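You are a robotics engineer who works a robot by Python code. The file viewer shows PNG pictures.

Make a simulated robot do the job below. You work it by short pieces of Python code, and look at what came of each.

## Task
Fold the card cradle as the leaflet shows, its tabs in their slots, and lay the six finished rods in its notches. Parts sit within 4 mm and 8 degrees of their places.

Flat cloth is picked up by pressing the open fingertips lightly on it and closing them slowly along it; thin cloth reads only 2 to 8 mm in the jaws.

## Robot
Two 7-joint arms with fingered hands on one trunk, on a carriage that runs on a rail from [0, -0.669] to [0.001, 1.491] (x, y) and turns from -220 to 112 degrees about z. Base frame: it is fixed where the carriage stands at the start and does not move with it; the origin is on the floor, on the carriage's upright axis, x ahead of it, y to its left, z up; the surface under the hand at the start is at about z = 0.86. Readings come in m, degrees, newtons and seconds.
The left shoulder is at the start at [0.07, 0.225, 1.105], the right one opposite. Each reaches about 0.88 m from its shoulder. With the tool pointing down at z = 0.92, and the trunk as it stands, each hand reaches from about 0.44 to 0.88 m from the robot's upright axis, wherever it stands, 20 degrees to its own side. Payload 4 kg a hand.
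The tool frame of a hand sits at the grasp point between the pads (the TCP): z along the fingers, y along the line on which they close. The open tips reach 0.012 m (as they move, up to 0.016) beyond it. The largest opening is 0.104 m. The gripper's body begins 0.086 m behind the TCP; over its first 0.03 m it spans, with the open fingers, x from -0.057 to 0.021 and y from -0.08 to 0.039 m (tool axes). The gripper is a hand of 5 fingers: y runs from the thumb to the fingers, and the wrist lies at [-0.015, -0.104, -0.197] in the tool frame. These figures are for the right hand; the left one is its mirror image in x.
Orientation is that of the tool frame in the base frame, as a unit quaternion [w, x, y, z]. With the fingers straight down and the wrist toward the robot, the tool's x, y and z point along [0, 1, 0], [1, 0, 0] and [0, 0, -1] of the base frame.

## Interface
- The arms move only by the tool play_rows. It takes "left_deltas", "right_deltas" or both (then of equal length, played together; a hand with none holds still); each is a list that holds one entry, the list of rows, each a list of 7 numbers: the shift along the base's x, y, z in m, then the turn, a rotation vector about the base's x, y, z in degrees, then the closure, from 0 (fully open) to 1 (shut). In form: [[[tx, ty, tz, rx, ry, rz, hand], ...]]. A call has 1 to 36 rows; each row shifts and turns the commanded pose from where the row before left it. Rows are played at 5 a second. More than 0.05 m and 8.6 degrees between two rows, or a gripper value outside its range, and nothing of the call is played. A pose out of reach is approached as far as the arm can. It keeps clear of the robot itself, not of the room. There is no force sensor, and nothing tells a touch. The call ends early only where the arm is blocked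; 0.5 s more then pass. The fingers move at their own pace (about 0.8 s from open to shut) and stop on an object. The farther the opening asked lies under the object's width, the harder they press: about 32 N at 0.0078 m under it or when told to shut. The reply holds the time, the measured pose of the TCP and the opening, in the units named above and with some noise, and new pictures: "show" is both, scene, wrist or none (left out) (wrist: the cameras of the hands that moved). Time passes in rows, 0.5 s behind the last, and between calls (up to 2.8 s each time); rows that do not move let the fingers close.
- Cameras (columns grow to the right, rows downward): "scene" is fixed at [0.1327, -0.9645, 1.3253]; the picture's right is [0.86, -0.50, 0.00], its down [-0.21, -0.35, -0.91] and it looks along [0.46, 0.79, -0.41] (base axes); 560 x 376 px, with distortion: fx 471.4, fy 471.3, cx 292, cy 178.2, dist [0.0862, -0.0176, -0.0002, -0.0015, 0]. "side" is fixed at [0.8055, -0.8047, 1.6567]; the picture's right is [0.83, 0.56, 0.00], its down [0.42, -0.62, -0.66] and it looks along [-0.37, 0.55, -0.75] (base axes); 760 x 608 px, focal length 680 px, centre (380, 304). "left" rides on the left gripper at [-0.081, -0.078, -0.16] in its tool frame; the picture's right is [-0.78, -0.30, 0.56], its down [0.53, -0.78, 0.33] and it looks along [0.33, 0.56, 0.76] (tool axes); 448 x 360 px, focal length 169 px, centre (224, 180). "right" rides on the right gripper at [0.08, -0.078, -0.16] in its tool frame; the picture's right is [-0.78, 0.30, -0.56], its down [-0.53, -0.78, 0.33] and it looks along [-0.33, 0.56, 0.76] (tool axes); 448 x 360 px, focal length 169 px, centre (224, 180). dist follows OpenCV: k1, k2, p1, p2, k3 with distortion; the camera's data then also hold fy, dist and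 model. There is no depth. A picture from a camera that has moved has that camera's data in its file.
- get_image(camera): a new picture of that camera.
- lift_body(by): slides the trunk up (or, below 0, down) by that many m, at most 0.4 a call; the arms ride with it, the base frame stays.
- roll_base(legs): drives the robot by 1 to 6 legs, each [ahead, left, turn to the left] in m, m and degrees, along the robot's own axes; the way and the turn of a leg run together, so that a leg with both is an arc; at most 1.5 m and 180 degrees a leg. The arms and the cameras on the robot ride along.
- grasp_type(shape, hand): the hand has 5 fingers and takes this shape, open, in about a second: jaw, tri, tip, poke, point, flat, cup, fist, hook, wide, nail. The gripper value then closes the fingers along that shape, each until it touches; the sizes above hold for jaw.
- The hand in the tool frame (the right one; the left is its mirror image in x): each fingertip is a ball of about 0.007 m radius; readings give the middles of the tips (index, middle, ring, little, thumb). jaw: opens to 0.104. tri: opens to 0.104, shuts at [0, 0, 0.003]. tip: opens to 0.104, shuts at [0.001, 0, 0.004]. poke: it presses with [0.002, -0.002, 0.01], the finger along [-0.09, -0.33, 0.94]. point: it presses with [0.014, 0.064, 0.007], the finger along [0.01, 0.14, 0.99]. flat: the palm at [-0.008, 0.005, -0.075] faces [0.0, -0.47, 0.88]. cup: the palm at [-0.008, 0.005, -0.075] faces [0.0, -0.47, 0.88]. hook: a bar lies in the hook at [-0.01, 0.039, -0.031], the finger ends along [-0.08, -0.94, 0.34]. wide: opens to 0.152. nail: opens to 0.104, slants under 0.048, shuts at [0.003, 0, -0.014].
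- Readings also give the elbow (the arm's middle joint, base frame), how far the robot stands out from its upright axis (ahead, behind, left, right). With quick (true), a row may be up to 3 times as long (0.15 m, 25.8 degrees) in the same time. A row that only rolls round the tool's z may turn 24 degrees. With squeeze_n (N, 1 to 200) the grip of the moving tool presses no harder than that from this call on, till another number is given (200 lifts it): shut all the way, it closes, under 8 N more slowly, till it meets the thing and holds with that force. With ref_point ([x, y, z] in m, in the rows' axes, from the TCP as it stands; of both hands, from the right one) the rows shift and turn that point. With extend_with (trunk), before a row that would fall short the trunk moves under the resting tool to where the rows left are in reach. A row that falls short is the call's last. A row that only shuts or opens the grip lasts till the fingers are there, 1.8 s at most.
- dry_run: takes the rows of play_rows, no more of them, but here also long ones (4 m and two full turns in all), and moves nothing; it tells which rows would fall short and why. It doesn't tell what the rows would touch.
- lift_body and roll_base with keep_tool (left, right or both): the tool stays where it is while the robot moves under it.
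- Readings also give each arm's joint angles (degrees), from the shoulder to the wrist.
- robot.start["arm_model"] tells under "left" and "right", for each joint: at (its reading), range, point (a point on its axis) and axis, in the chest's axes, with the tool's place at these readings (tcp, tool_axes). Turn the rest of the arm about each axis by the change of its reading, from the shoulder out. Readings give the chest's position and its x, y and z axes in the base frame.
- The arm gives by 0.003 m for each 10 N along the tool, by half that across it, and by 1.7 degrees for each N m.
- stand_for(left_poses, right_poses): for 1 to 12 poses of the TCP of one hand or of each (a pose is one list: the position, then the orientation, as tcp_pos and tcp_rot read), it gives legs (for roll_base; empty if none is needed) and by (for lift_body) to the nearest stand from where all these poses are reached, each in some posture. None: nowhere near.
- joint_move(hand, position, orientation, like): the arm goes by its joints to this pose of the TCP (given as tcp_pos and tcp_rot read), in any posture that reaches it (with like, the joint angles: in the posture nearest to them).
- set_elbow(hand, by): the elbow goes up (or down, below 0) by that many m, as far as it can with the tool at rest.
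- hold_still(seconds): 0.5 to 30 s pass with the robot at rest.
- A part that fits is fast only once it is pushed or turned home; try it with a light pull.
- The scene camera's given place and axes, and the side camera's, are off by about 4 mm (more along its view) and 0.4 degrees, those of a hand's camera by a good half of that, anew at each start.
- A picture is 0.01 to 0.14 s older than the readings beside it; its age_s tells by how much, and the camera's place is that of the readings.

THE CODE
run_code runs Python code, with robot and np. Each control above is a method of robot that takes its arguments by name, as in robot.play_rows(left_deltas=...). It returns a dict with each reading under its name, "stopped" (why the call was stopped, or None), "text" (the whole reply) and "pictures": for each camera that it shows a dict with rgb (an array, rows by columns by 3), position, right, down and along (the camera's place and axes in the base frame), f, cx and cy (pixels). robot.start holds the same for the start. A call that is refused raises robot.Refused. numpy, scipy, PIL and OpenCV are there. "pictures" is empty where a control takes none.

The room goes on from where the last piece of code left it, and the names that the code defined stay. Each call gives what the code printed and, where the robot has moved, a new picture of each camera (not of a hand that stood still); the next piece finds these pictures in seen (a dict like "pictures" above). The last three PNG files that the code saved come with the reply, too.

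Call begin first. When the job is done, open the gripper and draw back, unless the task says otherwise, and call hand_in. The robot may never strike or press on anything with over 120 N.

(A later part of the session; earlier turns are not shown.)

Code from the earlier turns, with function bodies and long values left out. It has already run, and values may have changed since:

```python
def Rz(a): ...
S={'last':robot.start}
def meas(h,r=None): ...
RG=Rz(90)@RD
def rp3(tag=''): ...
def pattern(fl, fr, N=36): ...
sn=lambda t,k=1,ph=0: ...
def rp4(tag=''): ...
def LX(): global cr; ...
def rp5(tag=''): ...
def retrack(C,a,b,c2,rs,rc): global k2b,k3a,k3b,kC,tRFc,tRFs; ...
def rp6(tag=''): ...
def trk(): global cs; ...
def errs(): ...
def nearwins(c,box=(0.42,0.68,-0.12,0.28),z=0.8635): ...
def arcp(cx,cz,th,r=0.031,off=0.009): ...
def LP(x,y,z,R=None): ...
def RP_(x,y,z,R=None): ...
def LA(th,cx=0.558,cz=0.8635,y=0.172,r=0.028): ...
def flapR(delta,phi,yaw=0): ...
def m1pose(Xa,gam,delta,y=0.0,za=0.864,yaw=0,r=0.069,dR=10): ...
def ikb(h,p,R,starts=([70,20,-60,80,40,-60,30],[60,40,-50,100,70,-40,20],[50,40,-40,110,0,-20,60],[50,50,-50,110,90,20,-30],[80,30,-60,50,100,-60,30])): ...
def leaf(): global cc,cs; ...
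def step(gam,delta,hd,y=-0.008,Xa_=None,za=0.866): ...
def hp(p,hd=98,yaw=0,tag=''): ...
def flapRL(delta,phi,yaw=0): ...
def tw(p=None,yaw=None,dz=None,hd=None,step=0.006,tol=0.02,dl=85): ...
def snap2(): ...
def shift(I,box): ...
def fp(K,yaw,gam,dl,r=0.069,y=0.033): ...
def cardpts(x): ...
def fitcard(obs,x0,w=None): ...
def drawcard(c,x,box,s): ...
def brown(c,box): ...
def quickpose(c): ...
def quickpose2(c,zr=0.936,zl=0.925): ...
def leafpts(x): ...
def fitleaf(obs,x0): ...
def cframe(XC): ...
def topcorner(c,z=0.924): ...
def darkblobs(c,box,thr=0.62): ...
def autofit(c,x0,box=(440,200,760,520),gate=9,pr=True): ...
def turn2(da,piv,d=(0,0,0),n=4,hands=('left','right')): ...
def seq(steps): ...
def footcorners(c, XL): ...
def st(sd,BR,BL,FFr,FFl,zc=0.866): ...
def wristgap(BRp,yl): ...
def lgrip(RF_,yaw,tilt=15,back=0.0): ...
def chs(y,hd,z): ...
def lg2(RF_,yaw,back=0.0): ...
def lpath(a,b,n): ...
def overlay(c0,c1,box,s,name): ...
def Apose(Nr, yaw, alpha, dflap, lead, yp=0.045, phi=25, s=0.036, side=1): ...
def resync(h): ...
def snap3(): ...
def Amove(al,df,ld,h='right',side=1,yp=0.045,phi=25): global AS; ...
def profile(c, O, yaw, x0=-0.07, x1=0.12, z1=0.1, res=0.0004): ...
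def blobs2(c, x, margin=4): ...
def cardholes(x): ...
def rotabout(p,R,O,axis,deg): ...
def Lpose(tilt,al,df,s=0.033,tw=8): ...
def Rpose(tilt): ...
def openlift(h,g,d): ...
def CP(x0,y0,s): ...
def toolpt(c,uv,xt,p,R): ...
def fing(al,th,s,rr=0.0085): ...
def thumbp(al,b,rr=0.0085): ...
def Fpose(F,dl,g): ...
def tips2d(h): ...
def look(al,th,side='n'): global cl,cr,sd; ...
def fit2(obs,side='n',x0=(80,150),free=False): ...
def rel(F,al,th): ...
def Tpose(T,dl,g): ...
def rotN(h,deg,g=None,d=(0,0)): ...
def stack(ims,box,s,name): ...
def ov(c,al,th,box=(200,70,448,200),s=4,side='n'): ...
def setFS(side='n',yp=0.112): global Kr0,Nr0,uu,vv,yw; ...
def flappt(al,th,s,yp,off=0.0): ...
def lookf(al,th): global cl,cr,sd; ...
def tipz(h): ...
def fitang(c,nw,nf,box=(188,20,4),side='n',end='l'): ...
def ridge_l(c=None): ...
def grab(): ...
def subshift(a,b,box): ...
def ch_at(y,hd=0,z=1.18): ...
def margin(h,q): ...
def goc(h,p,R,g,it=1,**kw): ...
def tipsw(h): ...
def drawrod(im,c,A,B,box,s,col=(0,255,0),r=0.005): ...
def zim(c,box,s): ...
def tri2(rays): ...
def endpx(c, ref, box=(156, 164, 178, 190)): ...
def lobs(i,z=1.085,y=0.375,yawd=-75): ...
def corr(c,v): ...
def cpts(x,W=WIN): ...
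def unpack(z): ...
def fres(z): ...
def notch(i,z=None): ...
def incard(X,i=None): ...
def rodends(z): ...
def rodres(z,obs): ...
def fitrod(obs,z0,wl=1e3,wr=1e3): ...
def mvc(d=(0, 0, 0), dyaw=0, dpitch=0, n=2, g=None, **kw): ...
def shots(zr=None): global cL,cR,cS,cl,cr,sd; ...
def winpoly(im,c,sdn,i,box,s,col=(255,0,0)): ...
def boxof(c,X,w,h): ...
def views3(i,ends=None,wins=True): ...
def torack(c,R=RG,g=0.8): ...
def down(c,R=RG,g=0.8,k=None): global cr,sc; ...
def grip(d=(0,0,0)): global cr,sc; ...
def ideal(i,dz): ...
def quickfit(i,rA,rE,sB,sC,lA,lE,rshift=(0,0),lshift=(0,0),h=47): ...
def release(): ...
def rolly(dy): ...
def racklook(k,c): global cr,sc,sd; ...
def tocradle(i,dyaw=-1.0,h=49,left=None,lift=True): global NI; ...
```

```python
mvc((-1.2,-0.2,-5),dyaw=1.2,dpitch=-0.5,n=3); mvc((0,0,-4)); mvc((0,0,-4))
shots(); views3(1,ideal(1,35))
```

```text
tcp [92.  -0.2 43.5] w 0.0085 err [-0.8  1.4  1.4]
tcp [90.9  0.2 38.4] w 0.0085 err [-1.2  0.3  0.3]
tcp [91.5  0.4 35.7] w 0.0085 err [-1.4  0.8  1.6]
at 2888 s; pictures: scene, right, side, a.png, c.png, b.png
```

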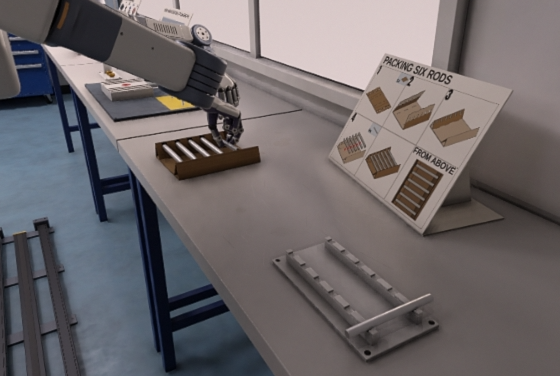

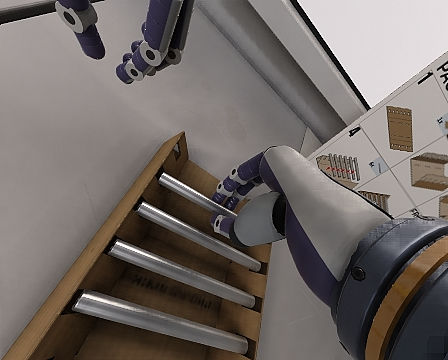

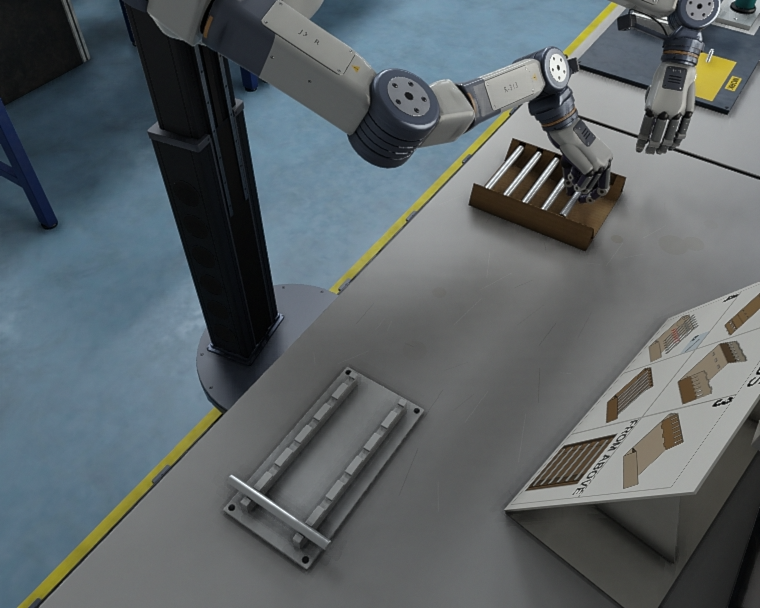

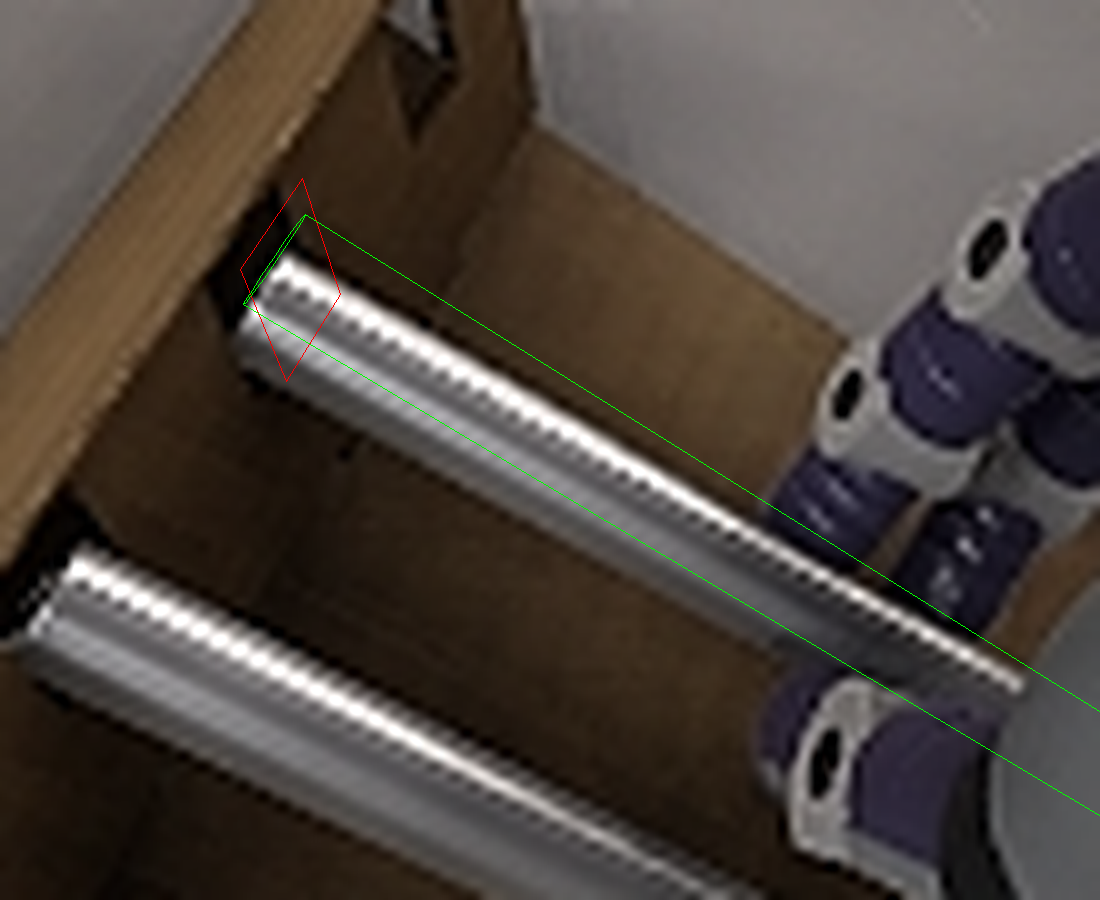

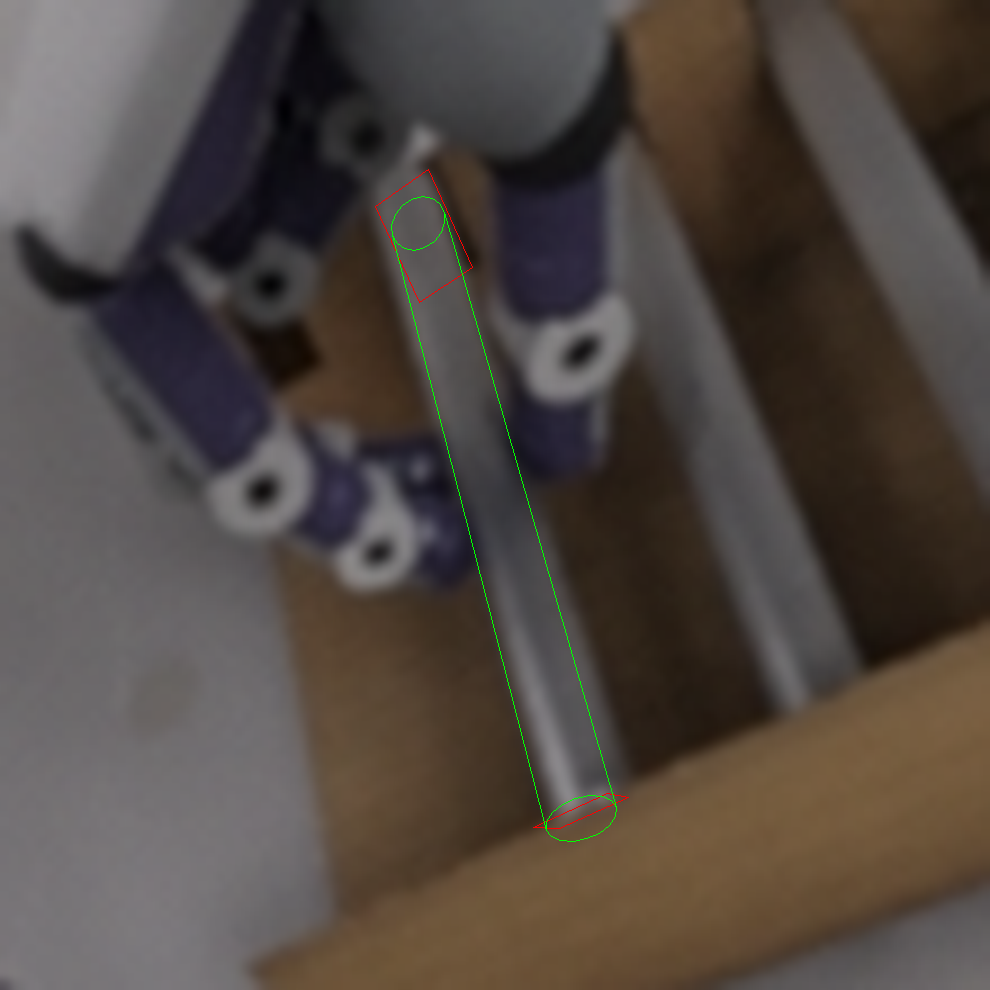

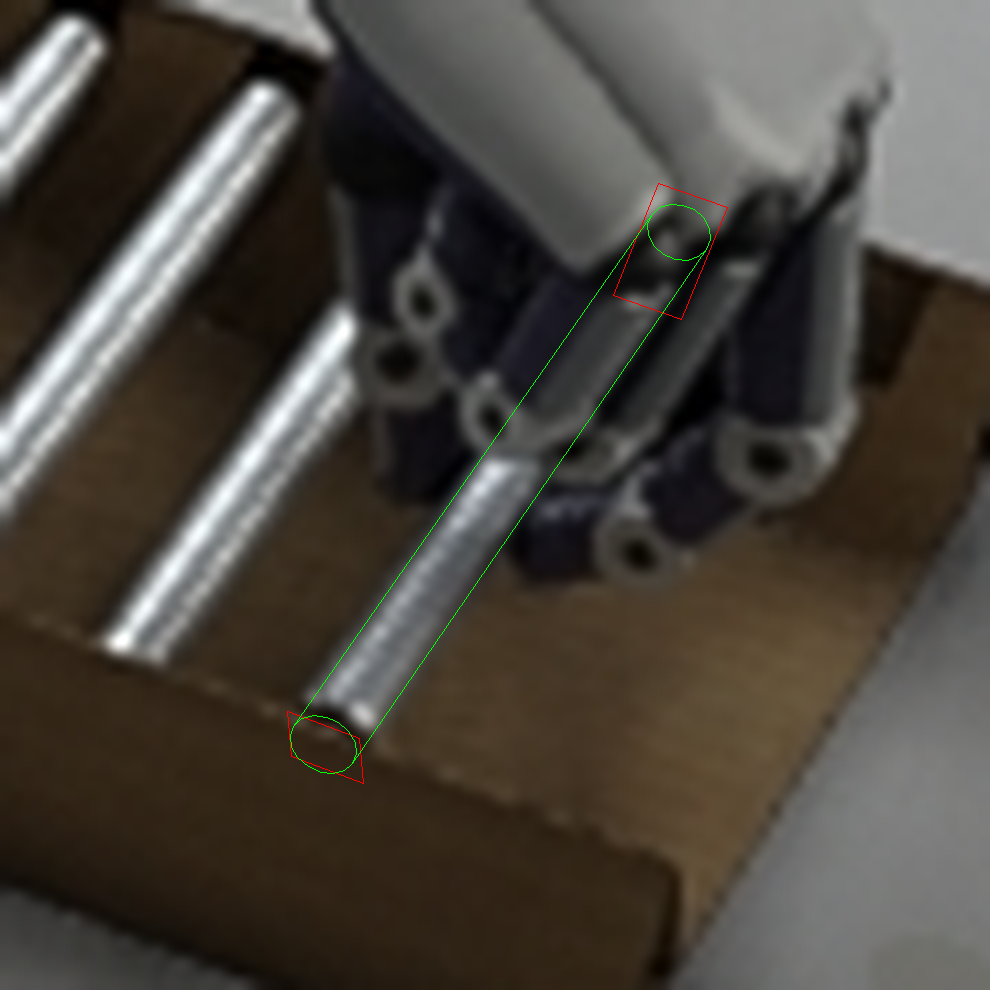

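```python
mvc((0,0.4,-2),dyaw=-0.5,dpitch=1.5,n=3); mvc((0,0,-2))
shots(); views3(1,ideal(1,31))
```

```text
tcp [92.2 -0.5 32.5] w 0.0085 err [-0.1  1.6  0.4]
tcp [92.1  0.5 30.6] w 0.0085 err [-1.1  1.4  0.5]
at 2889 s; pictures: scene, right, side, a.png, c.png, b.png
```

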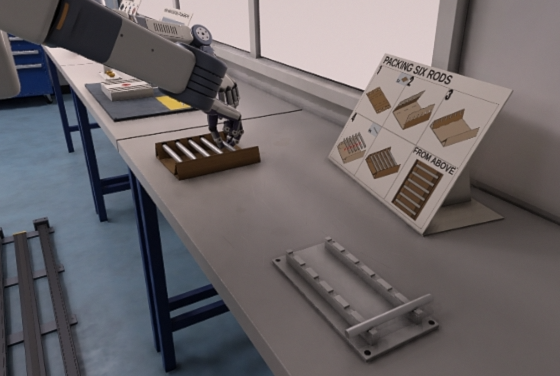

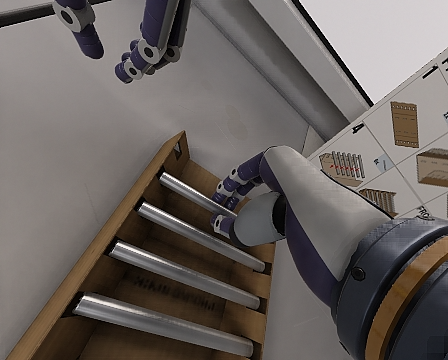

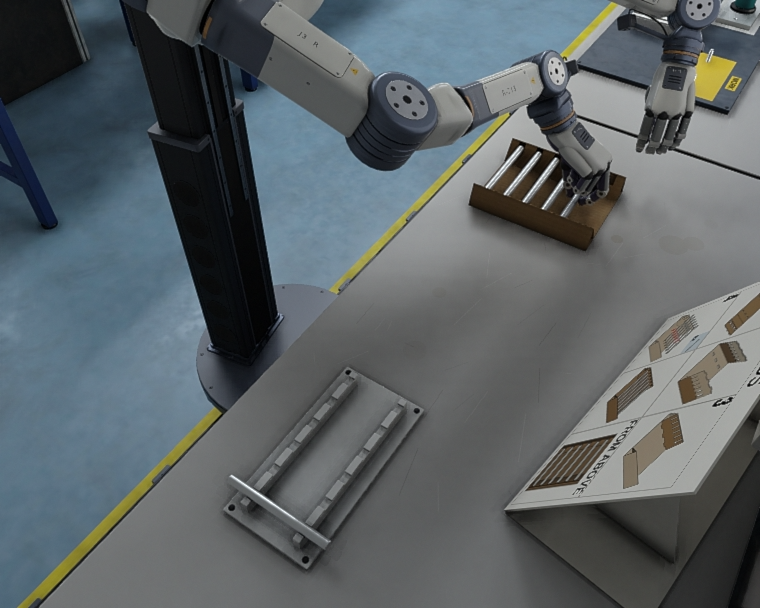

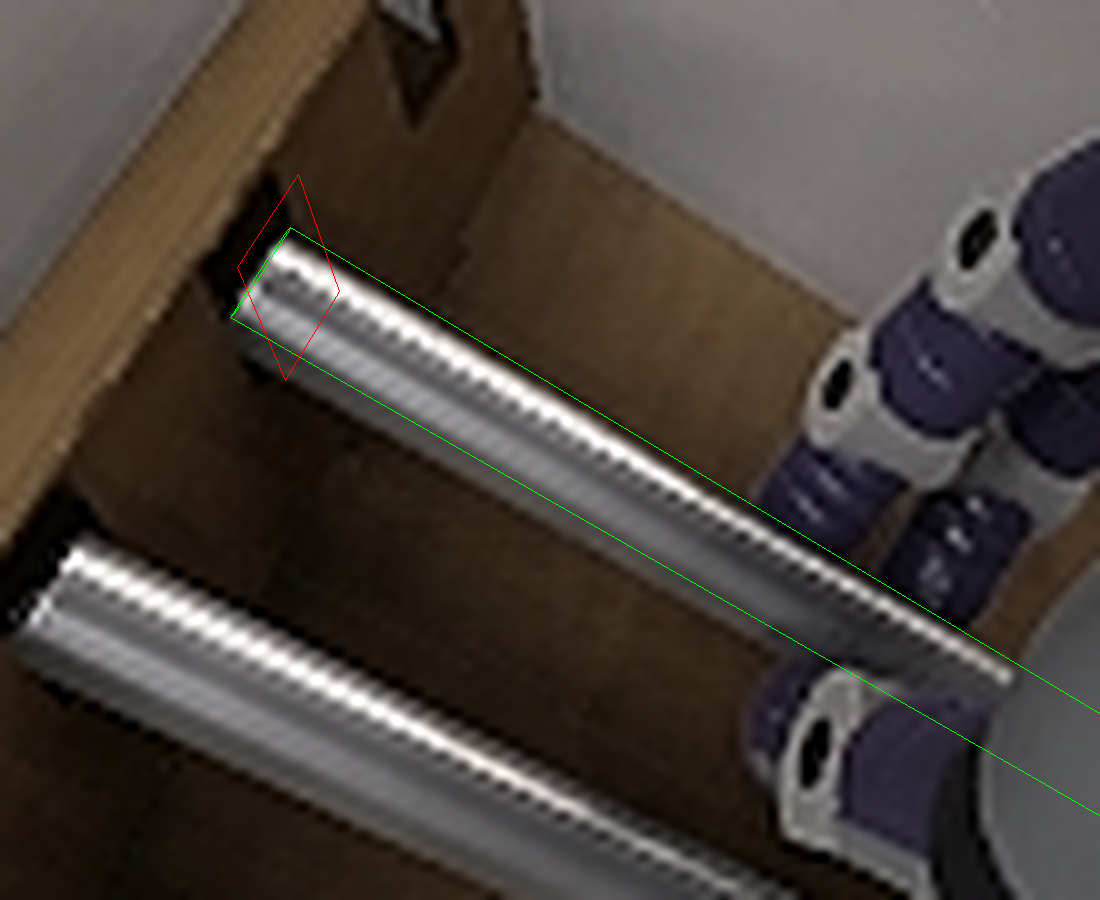

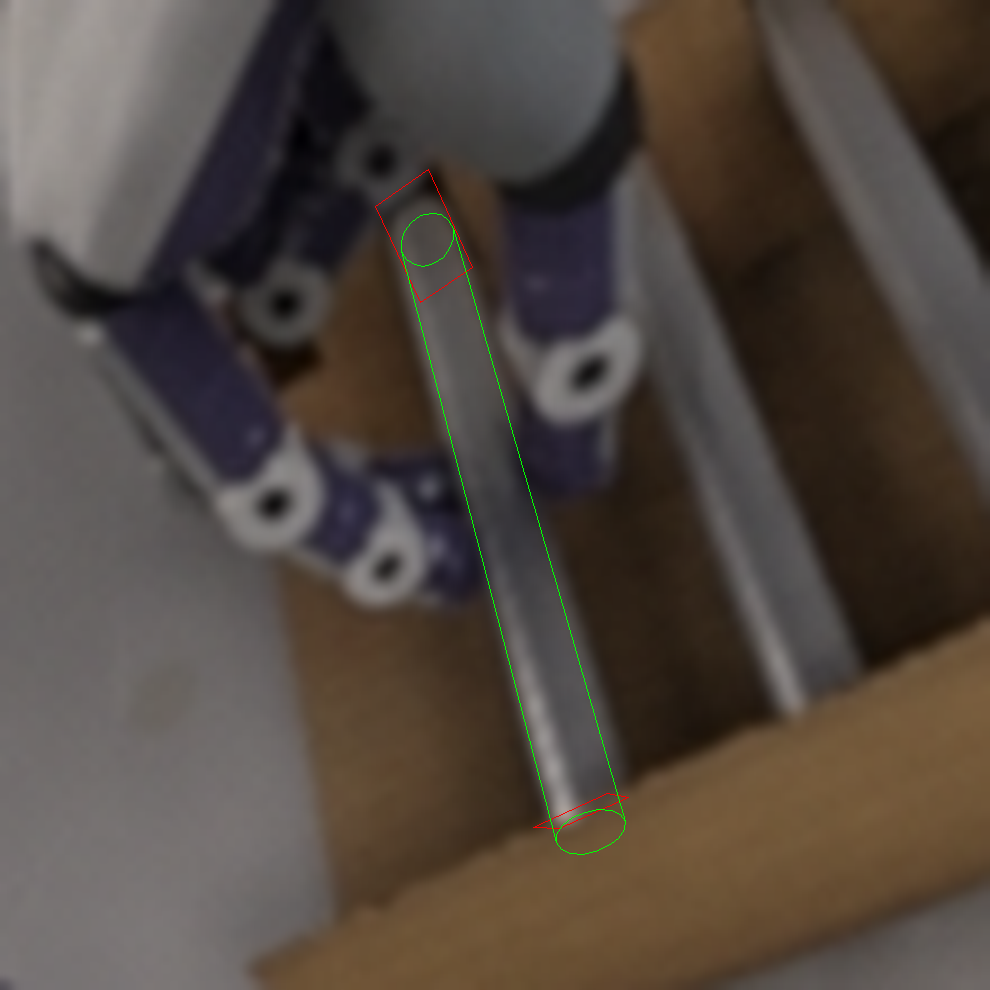

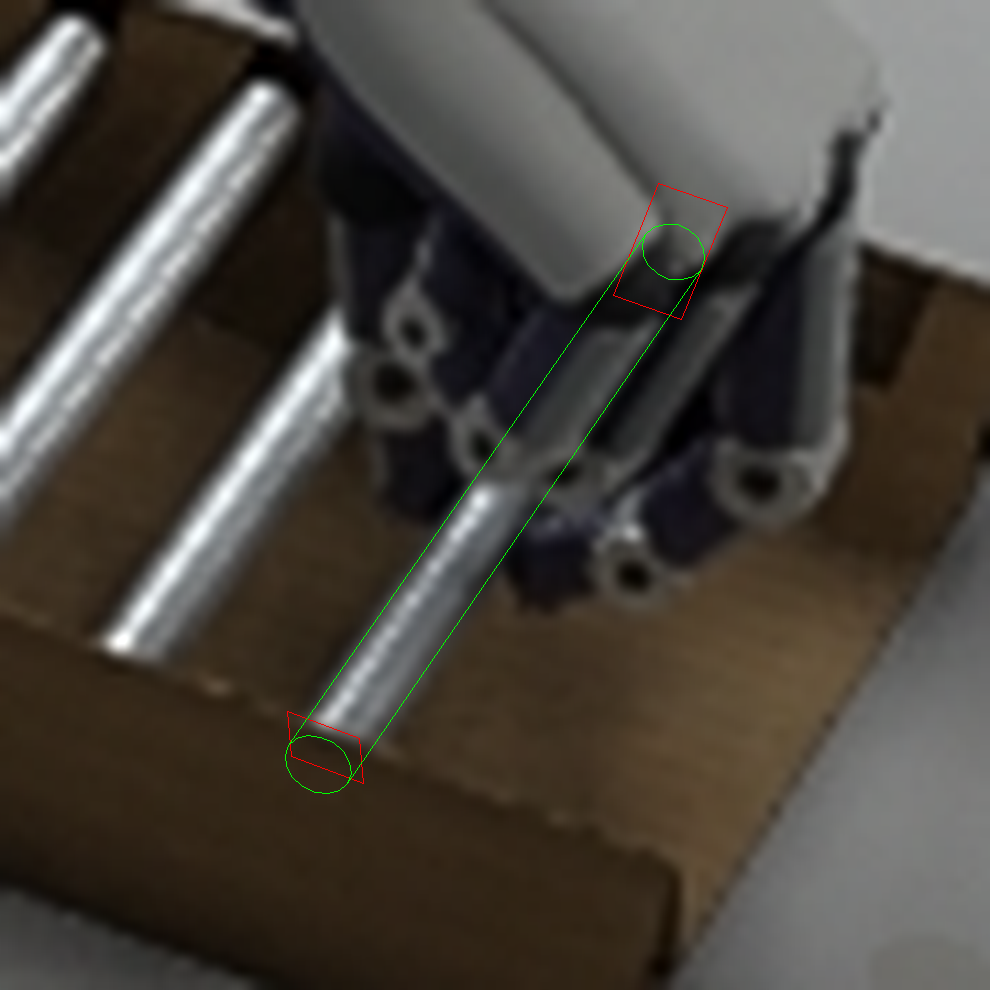

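```python
mvc((0.9,0,-0.5))
release()
shots(); views3(1,ideal(1,30.5))
```

```text
tcp [91.1 -0.4 31. ] w 0.0085 err [-0.2 -0.4  1.4]
tcp [91.2 -0.4 31. ] w 0.0171 err [-0.2 -0.3  1.4]
tcp [91.1 -0.4 31. ] w 0.0172 err [-0.2 -0.4  1.4]
[[0.0086, 0.0166, 0.0037], [-0.009, 0.0164, 0.0031], [-0.0005, -0.0175, 0.0026]]
tcp [93.4 -0.6 46.5] w 0.0172 err [-0.1  1.9  1.9]
tcp [91.1 -1.6 80.7] w 0.0172 err [ 1.  -0.4  1.1]
at 2894 s; pictures: scene, right, side, a.png, c.png, b.png
```

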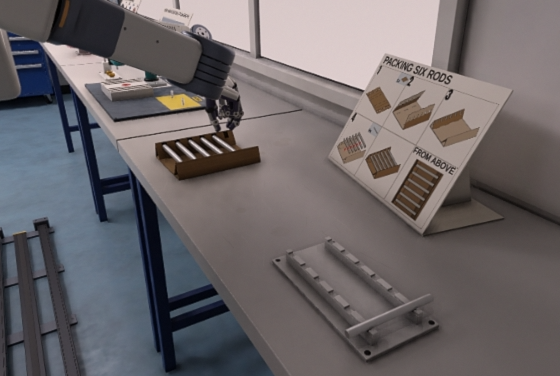

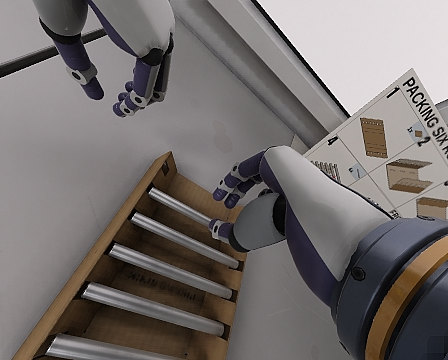

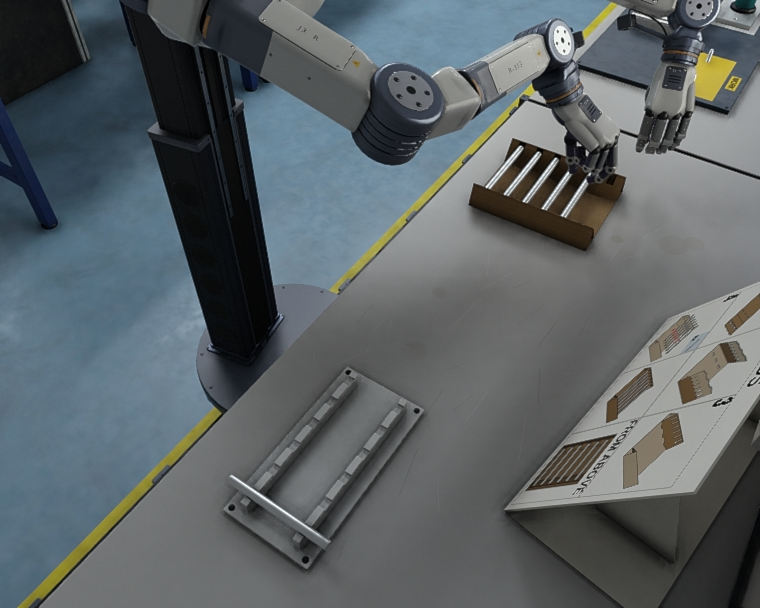

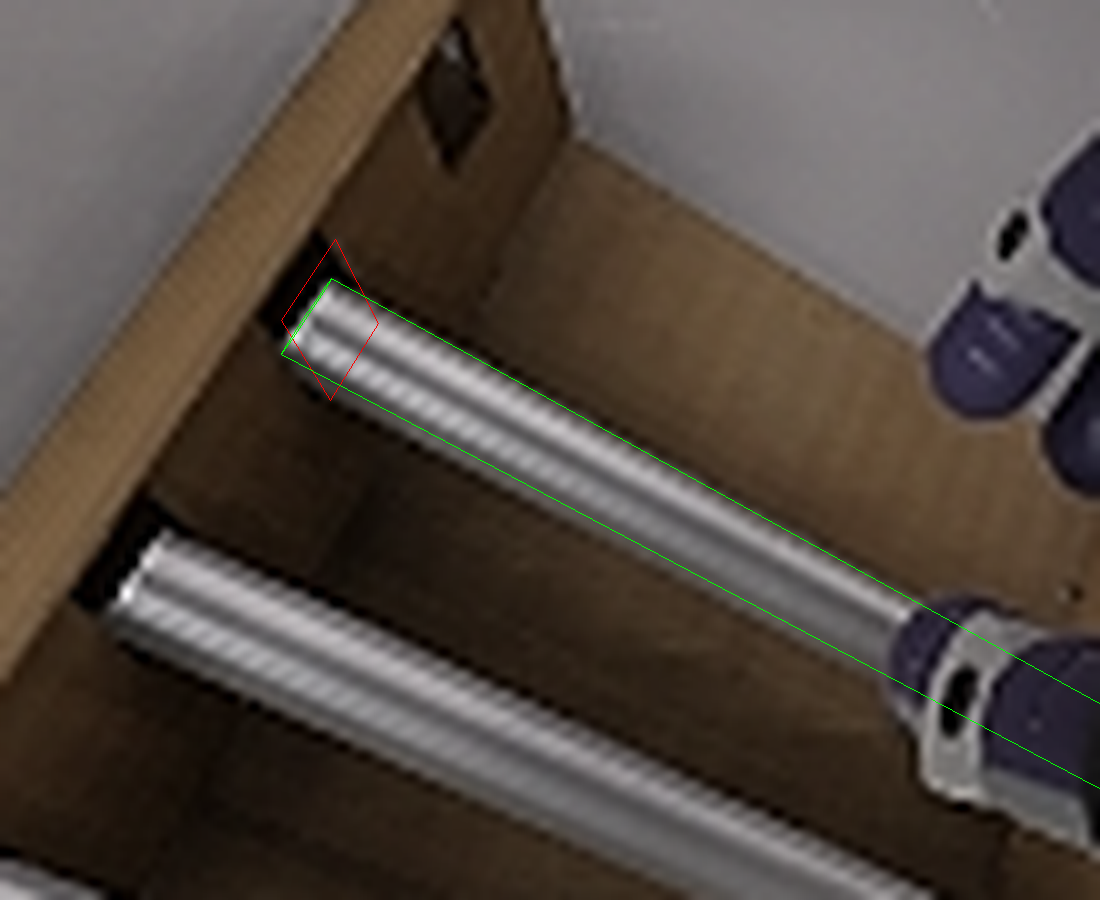

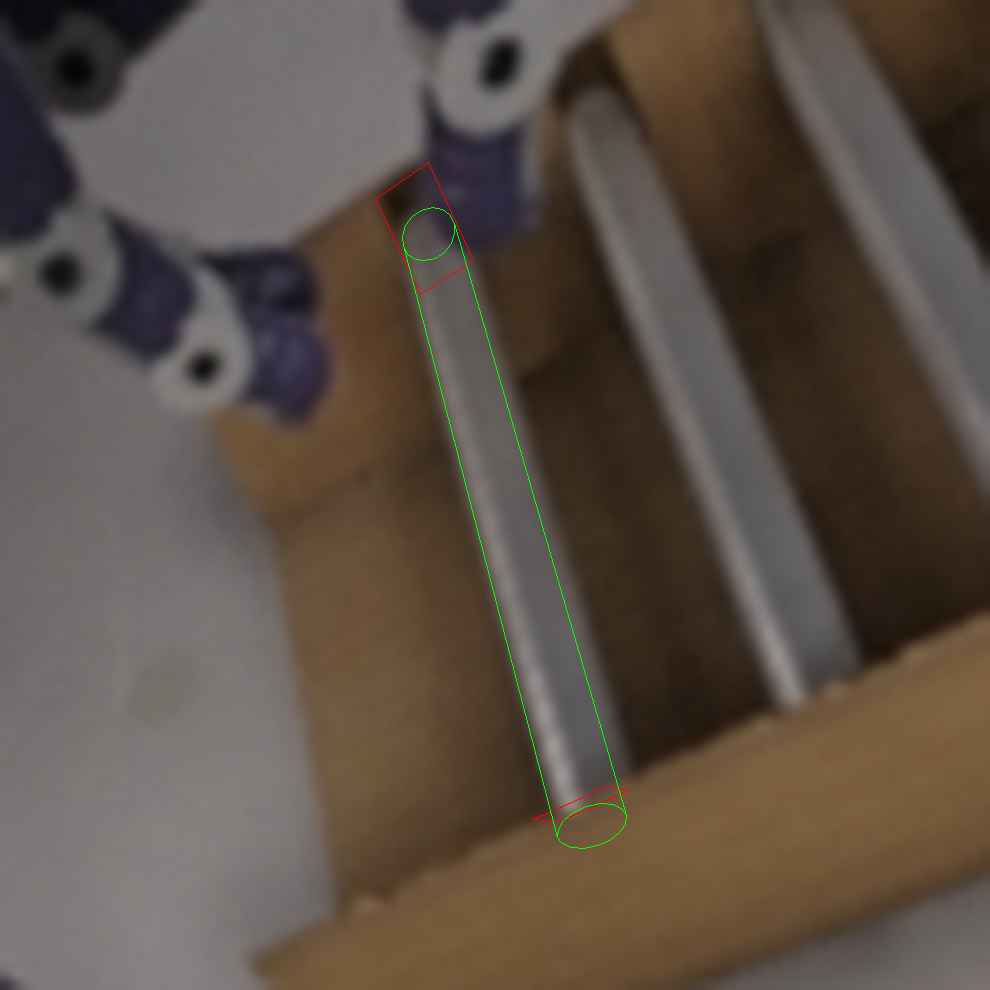

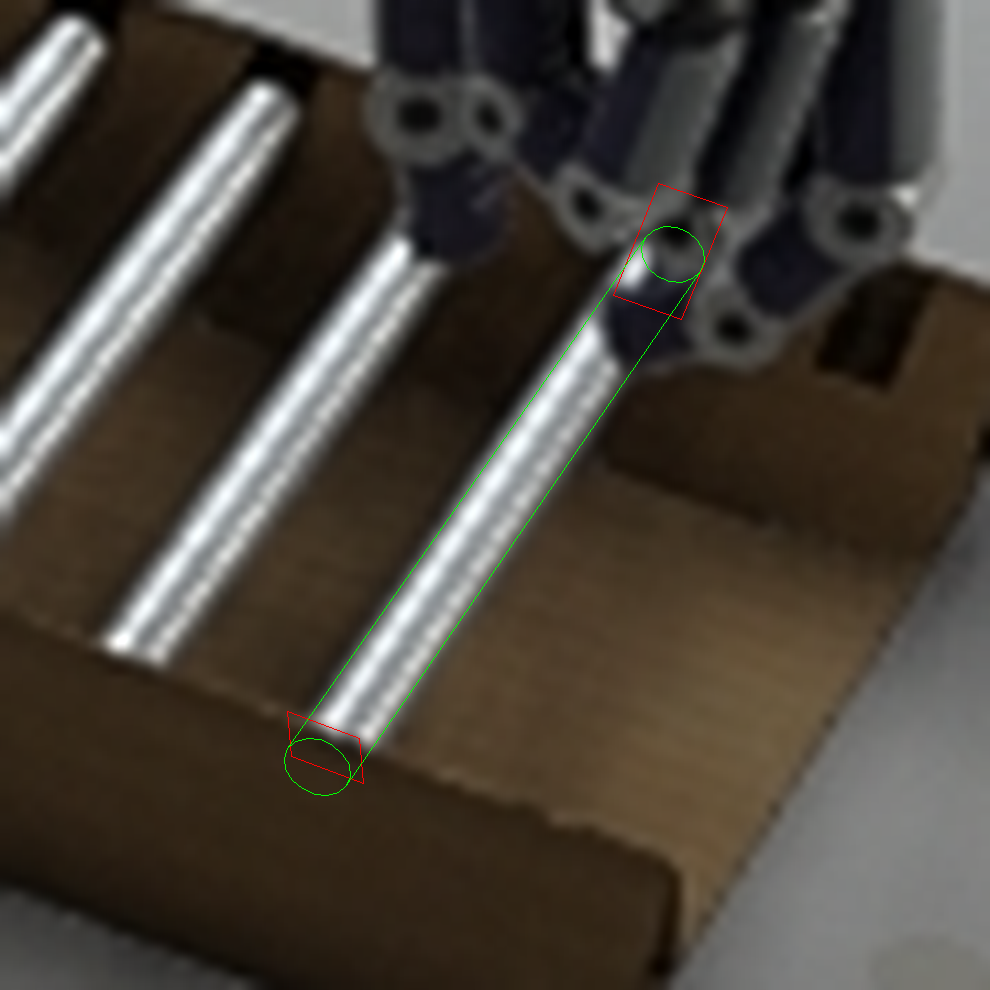

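```python
import time
C6=np.array((0.5092,-0.5835,0.8876)); R6=Rz(0.5)@RG
torack(C6,R6); print(errs())
down(C6,R6,k=6); print(errs())
```

```text
at [ 0.5108 -0.583   0.9127] err [ 1.6  0.5 -0.9] rot err [0.1 0.  0.3] w 0.0192
[array([-0.7, -0.3, -0.1]), array([0.5, 0.2, 1.2])]
at [ 0.5096 -0.5829  0.8907] err [0.4 0.6 0.3] rot err [0.  0.  0.1] w 0.0192
[[ 0.5003 -0.5649  0.887 ]
 [ 0.5186 -0.5657  0.8865]
 [ 0.5101 -0.6012  0.8874]]
[array([-0.6, -0.3, -0.1]), array([0.3, 0.3, 1.1])]
at 2903 s; pictures: scene, right, side, a.png, c.png
```

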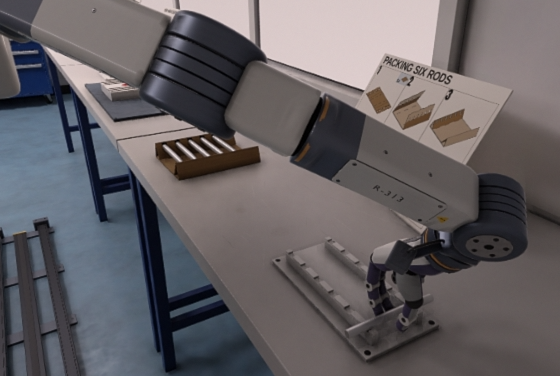

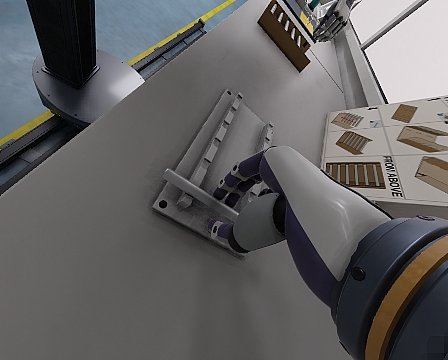

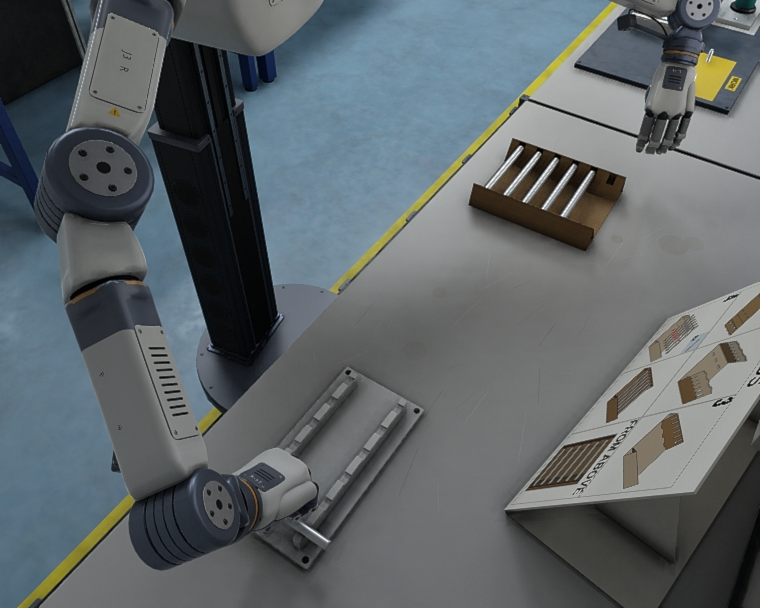

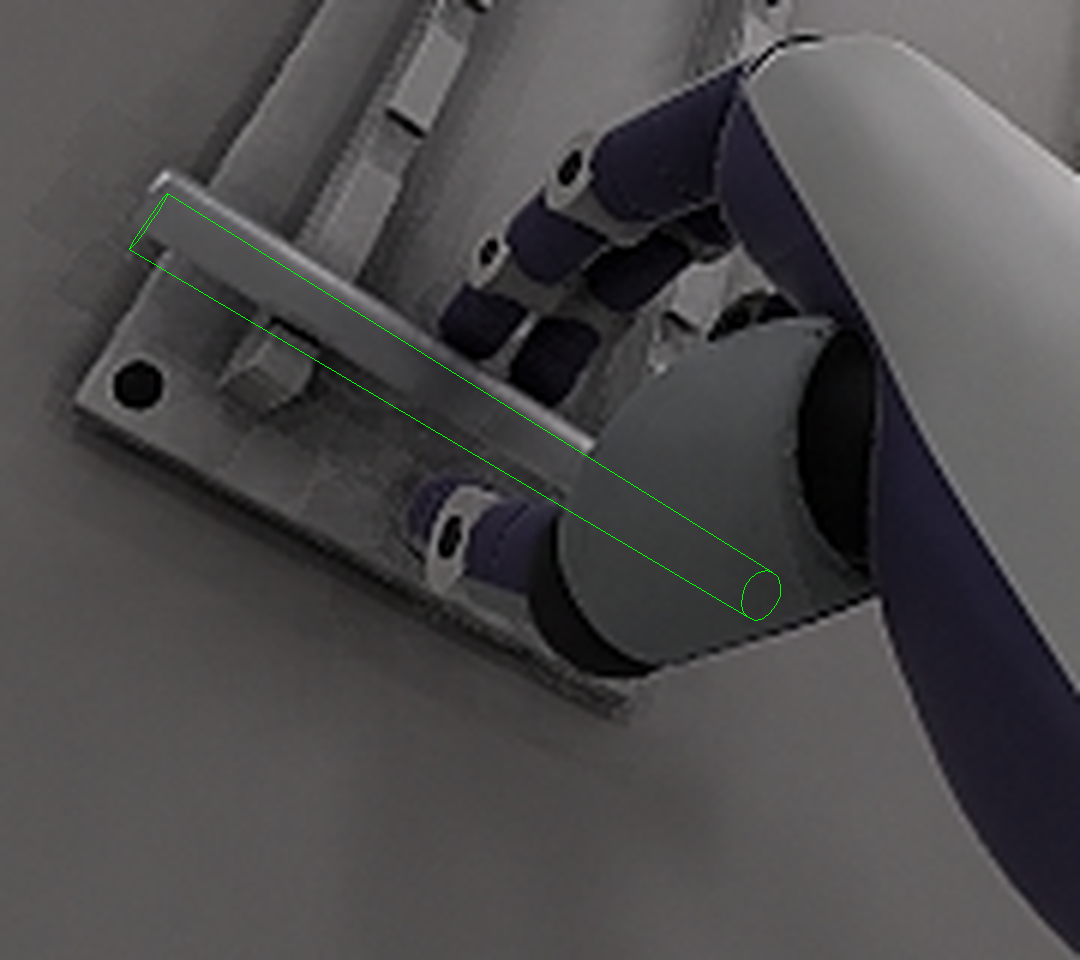

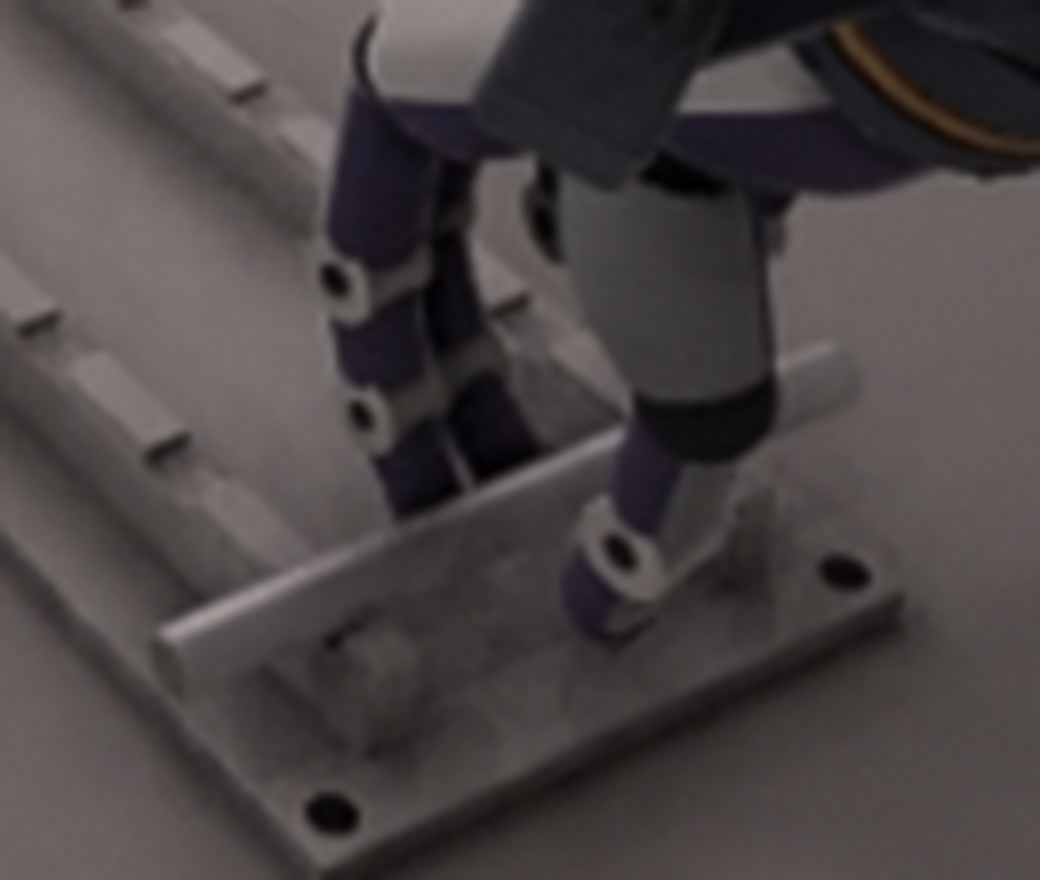

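```python
grip((-0.0003,0.0004,0))
```

```text
0.0069 [[0.0094, 0.0118, 0.0054], [-0.0092, 0.0126, 0.0039], [-0.0005, -0.0097, 0.0036]] [array([-0.6,  0. , -0.3]), array([-0.8,  1.9,  1.6])]
0.0065 [[0.0087, 0.0114, 0.0043], [-0.0092, 0.0126, 0.0039], [-0.001, -0.0115, 0.0024]] [array([-0.6, -0.5,  0. ]), array([-0.1, -0.1,  1.4])]
at 2907 s; pictures: scene, right, side, a.png, c.png
```

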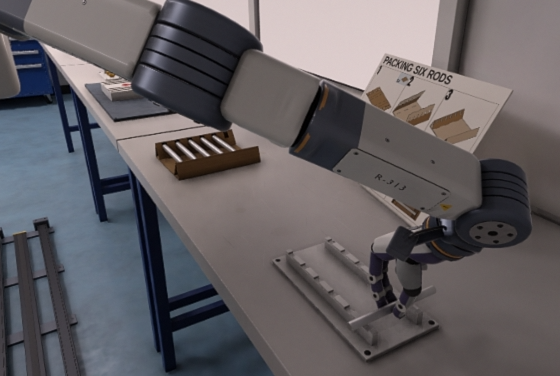

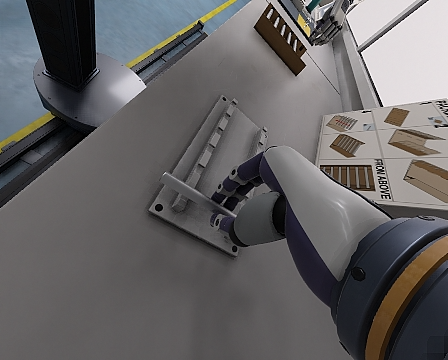

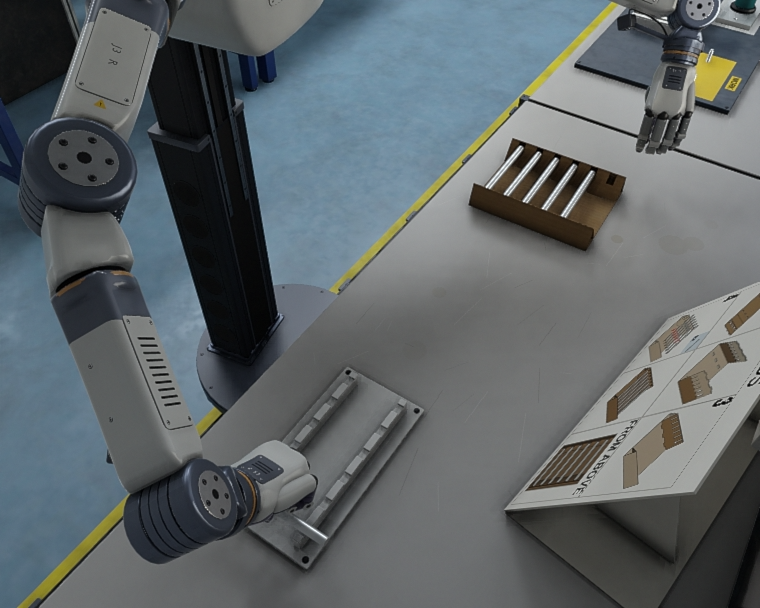

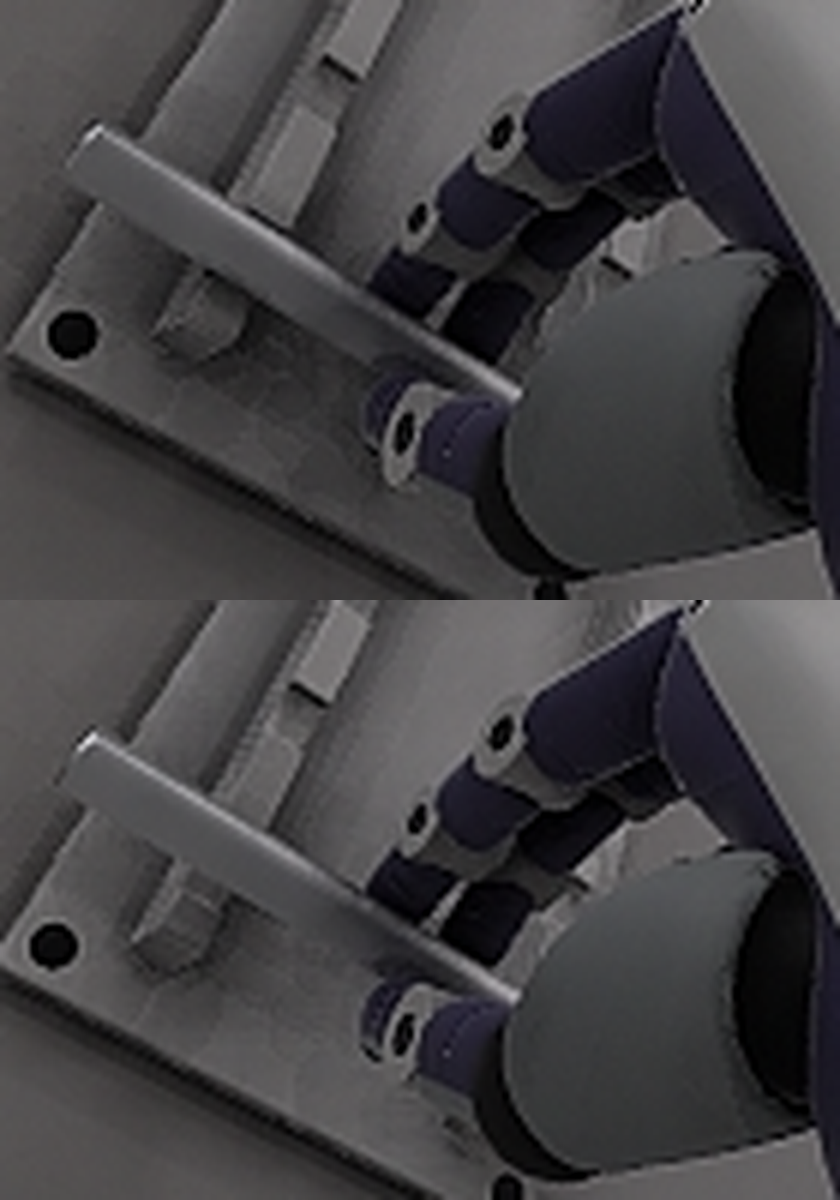

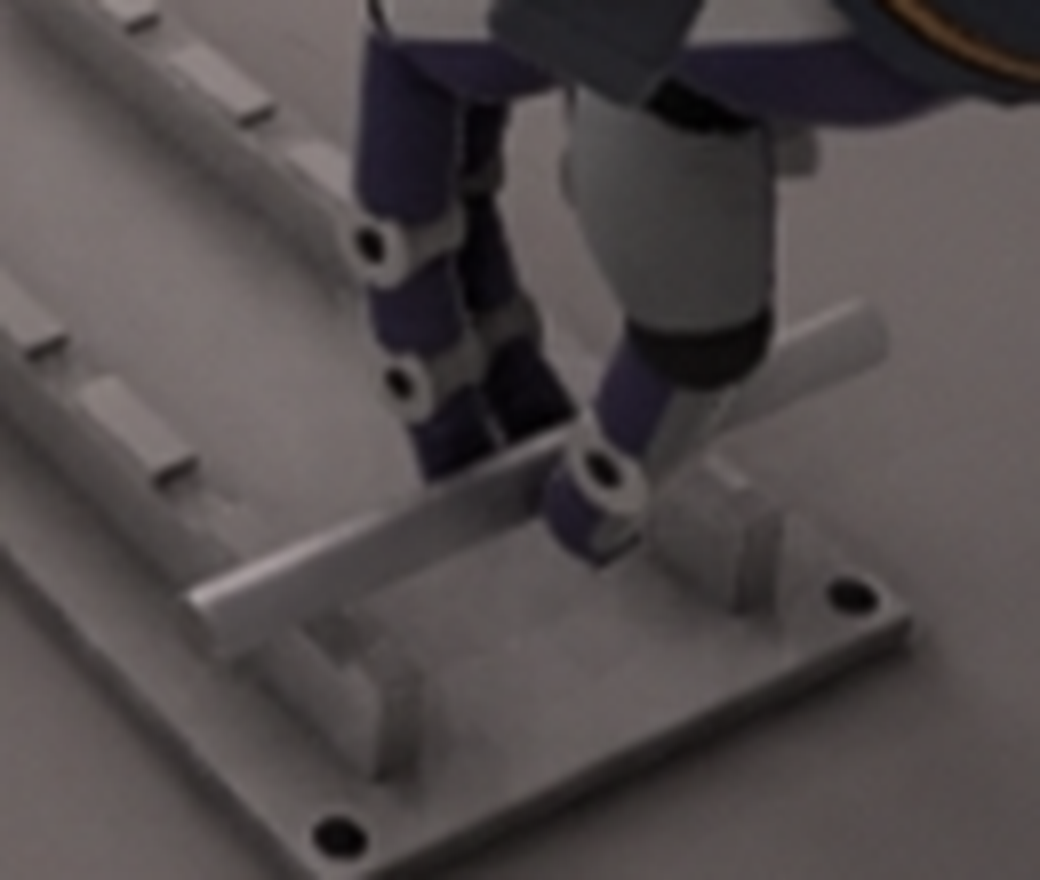

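```python
tocradle(0,dyaw=-1.0)
print(S['last']['right_gripper_width'], incard(meas('right')[0],0), errs())
```

```text
at [0.6091 0.1581 0.9431] err [-0.5  1.   0.1] rot err [ 0.  -0.3  0.1] w 0.0056
at [0.6111 0.1582 0.9101] err [ 0.5  0.1 -1.9] rot err [ 0.  -0.3  0.1] w 0.0061
0.0061 [91.5 -1.5 47.1] [array([-1.4,  0. ,  0.1]), array([-1.3,  1.3,  0.1])]
at 2919 s; pictures: scene, right, side, a.png, c.png, b.png
```

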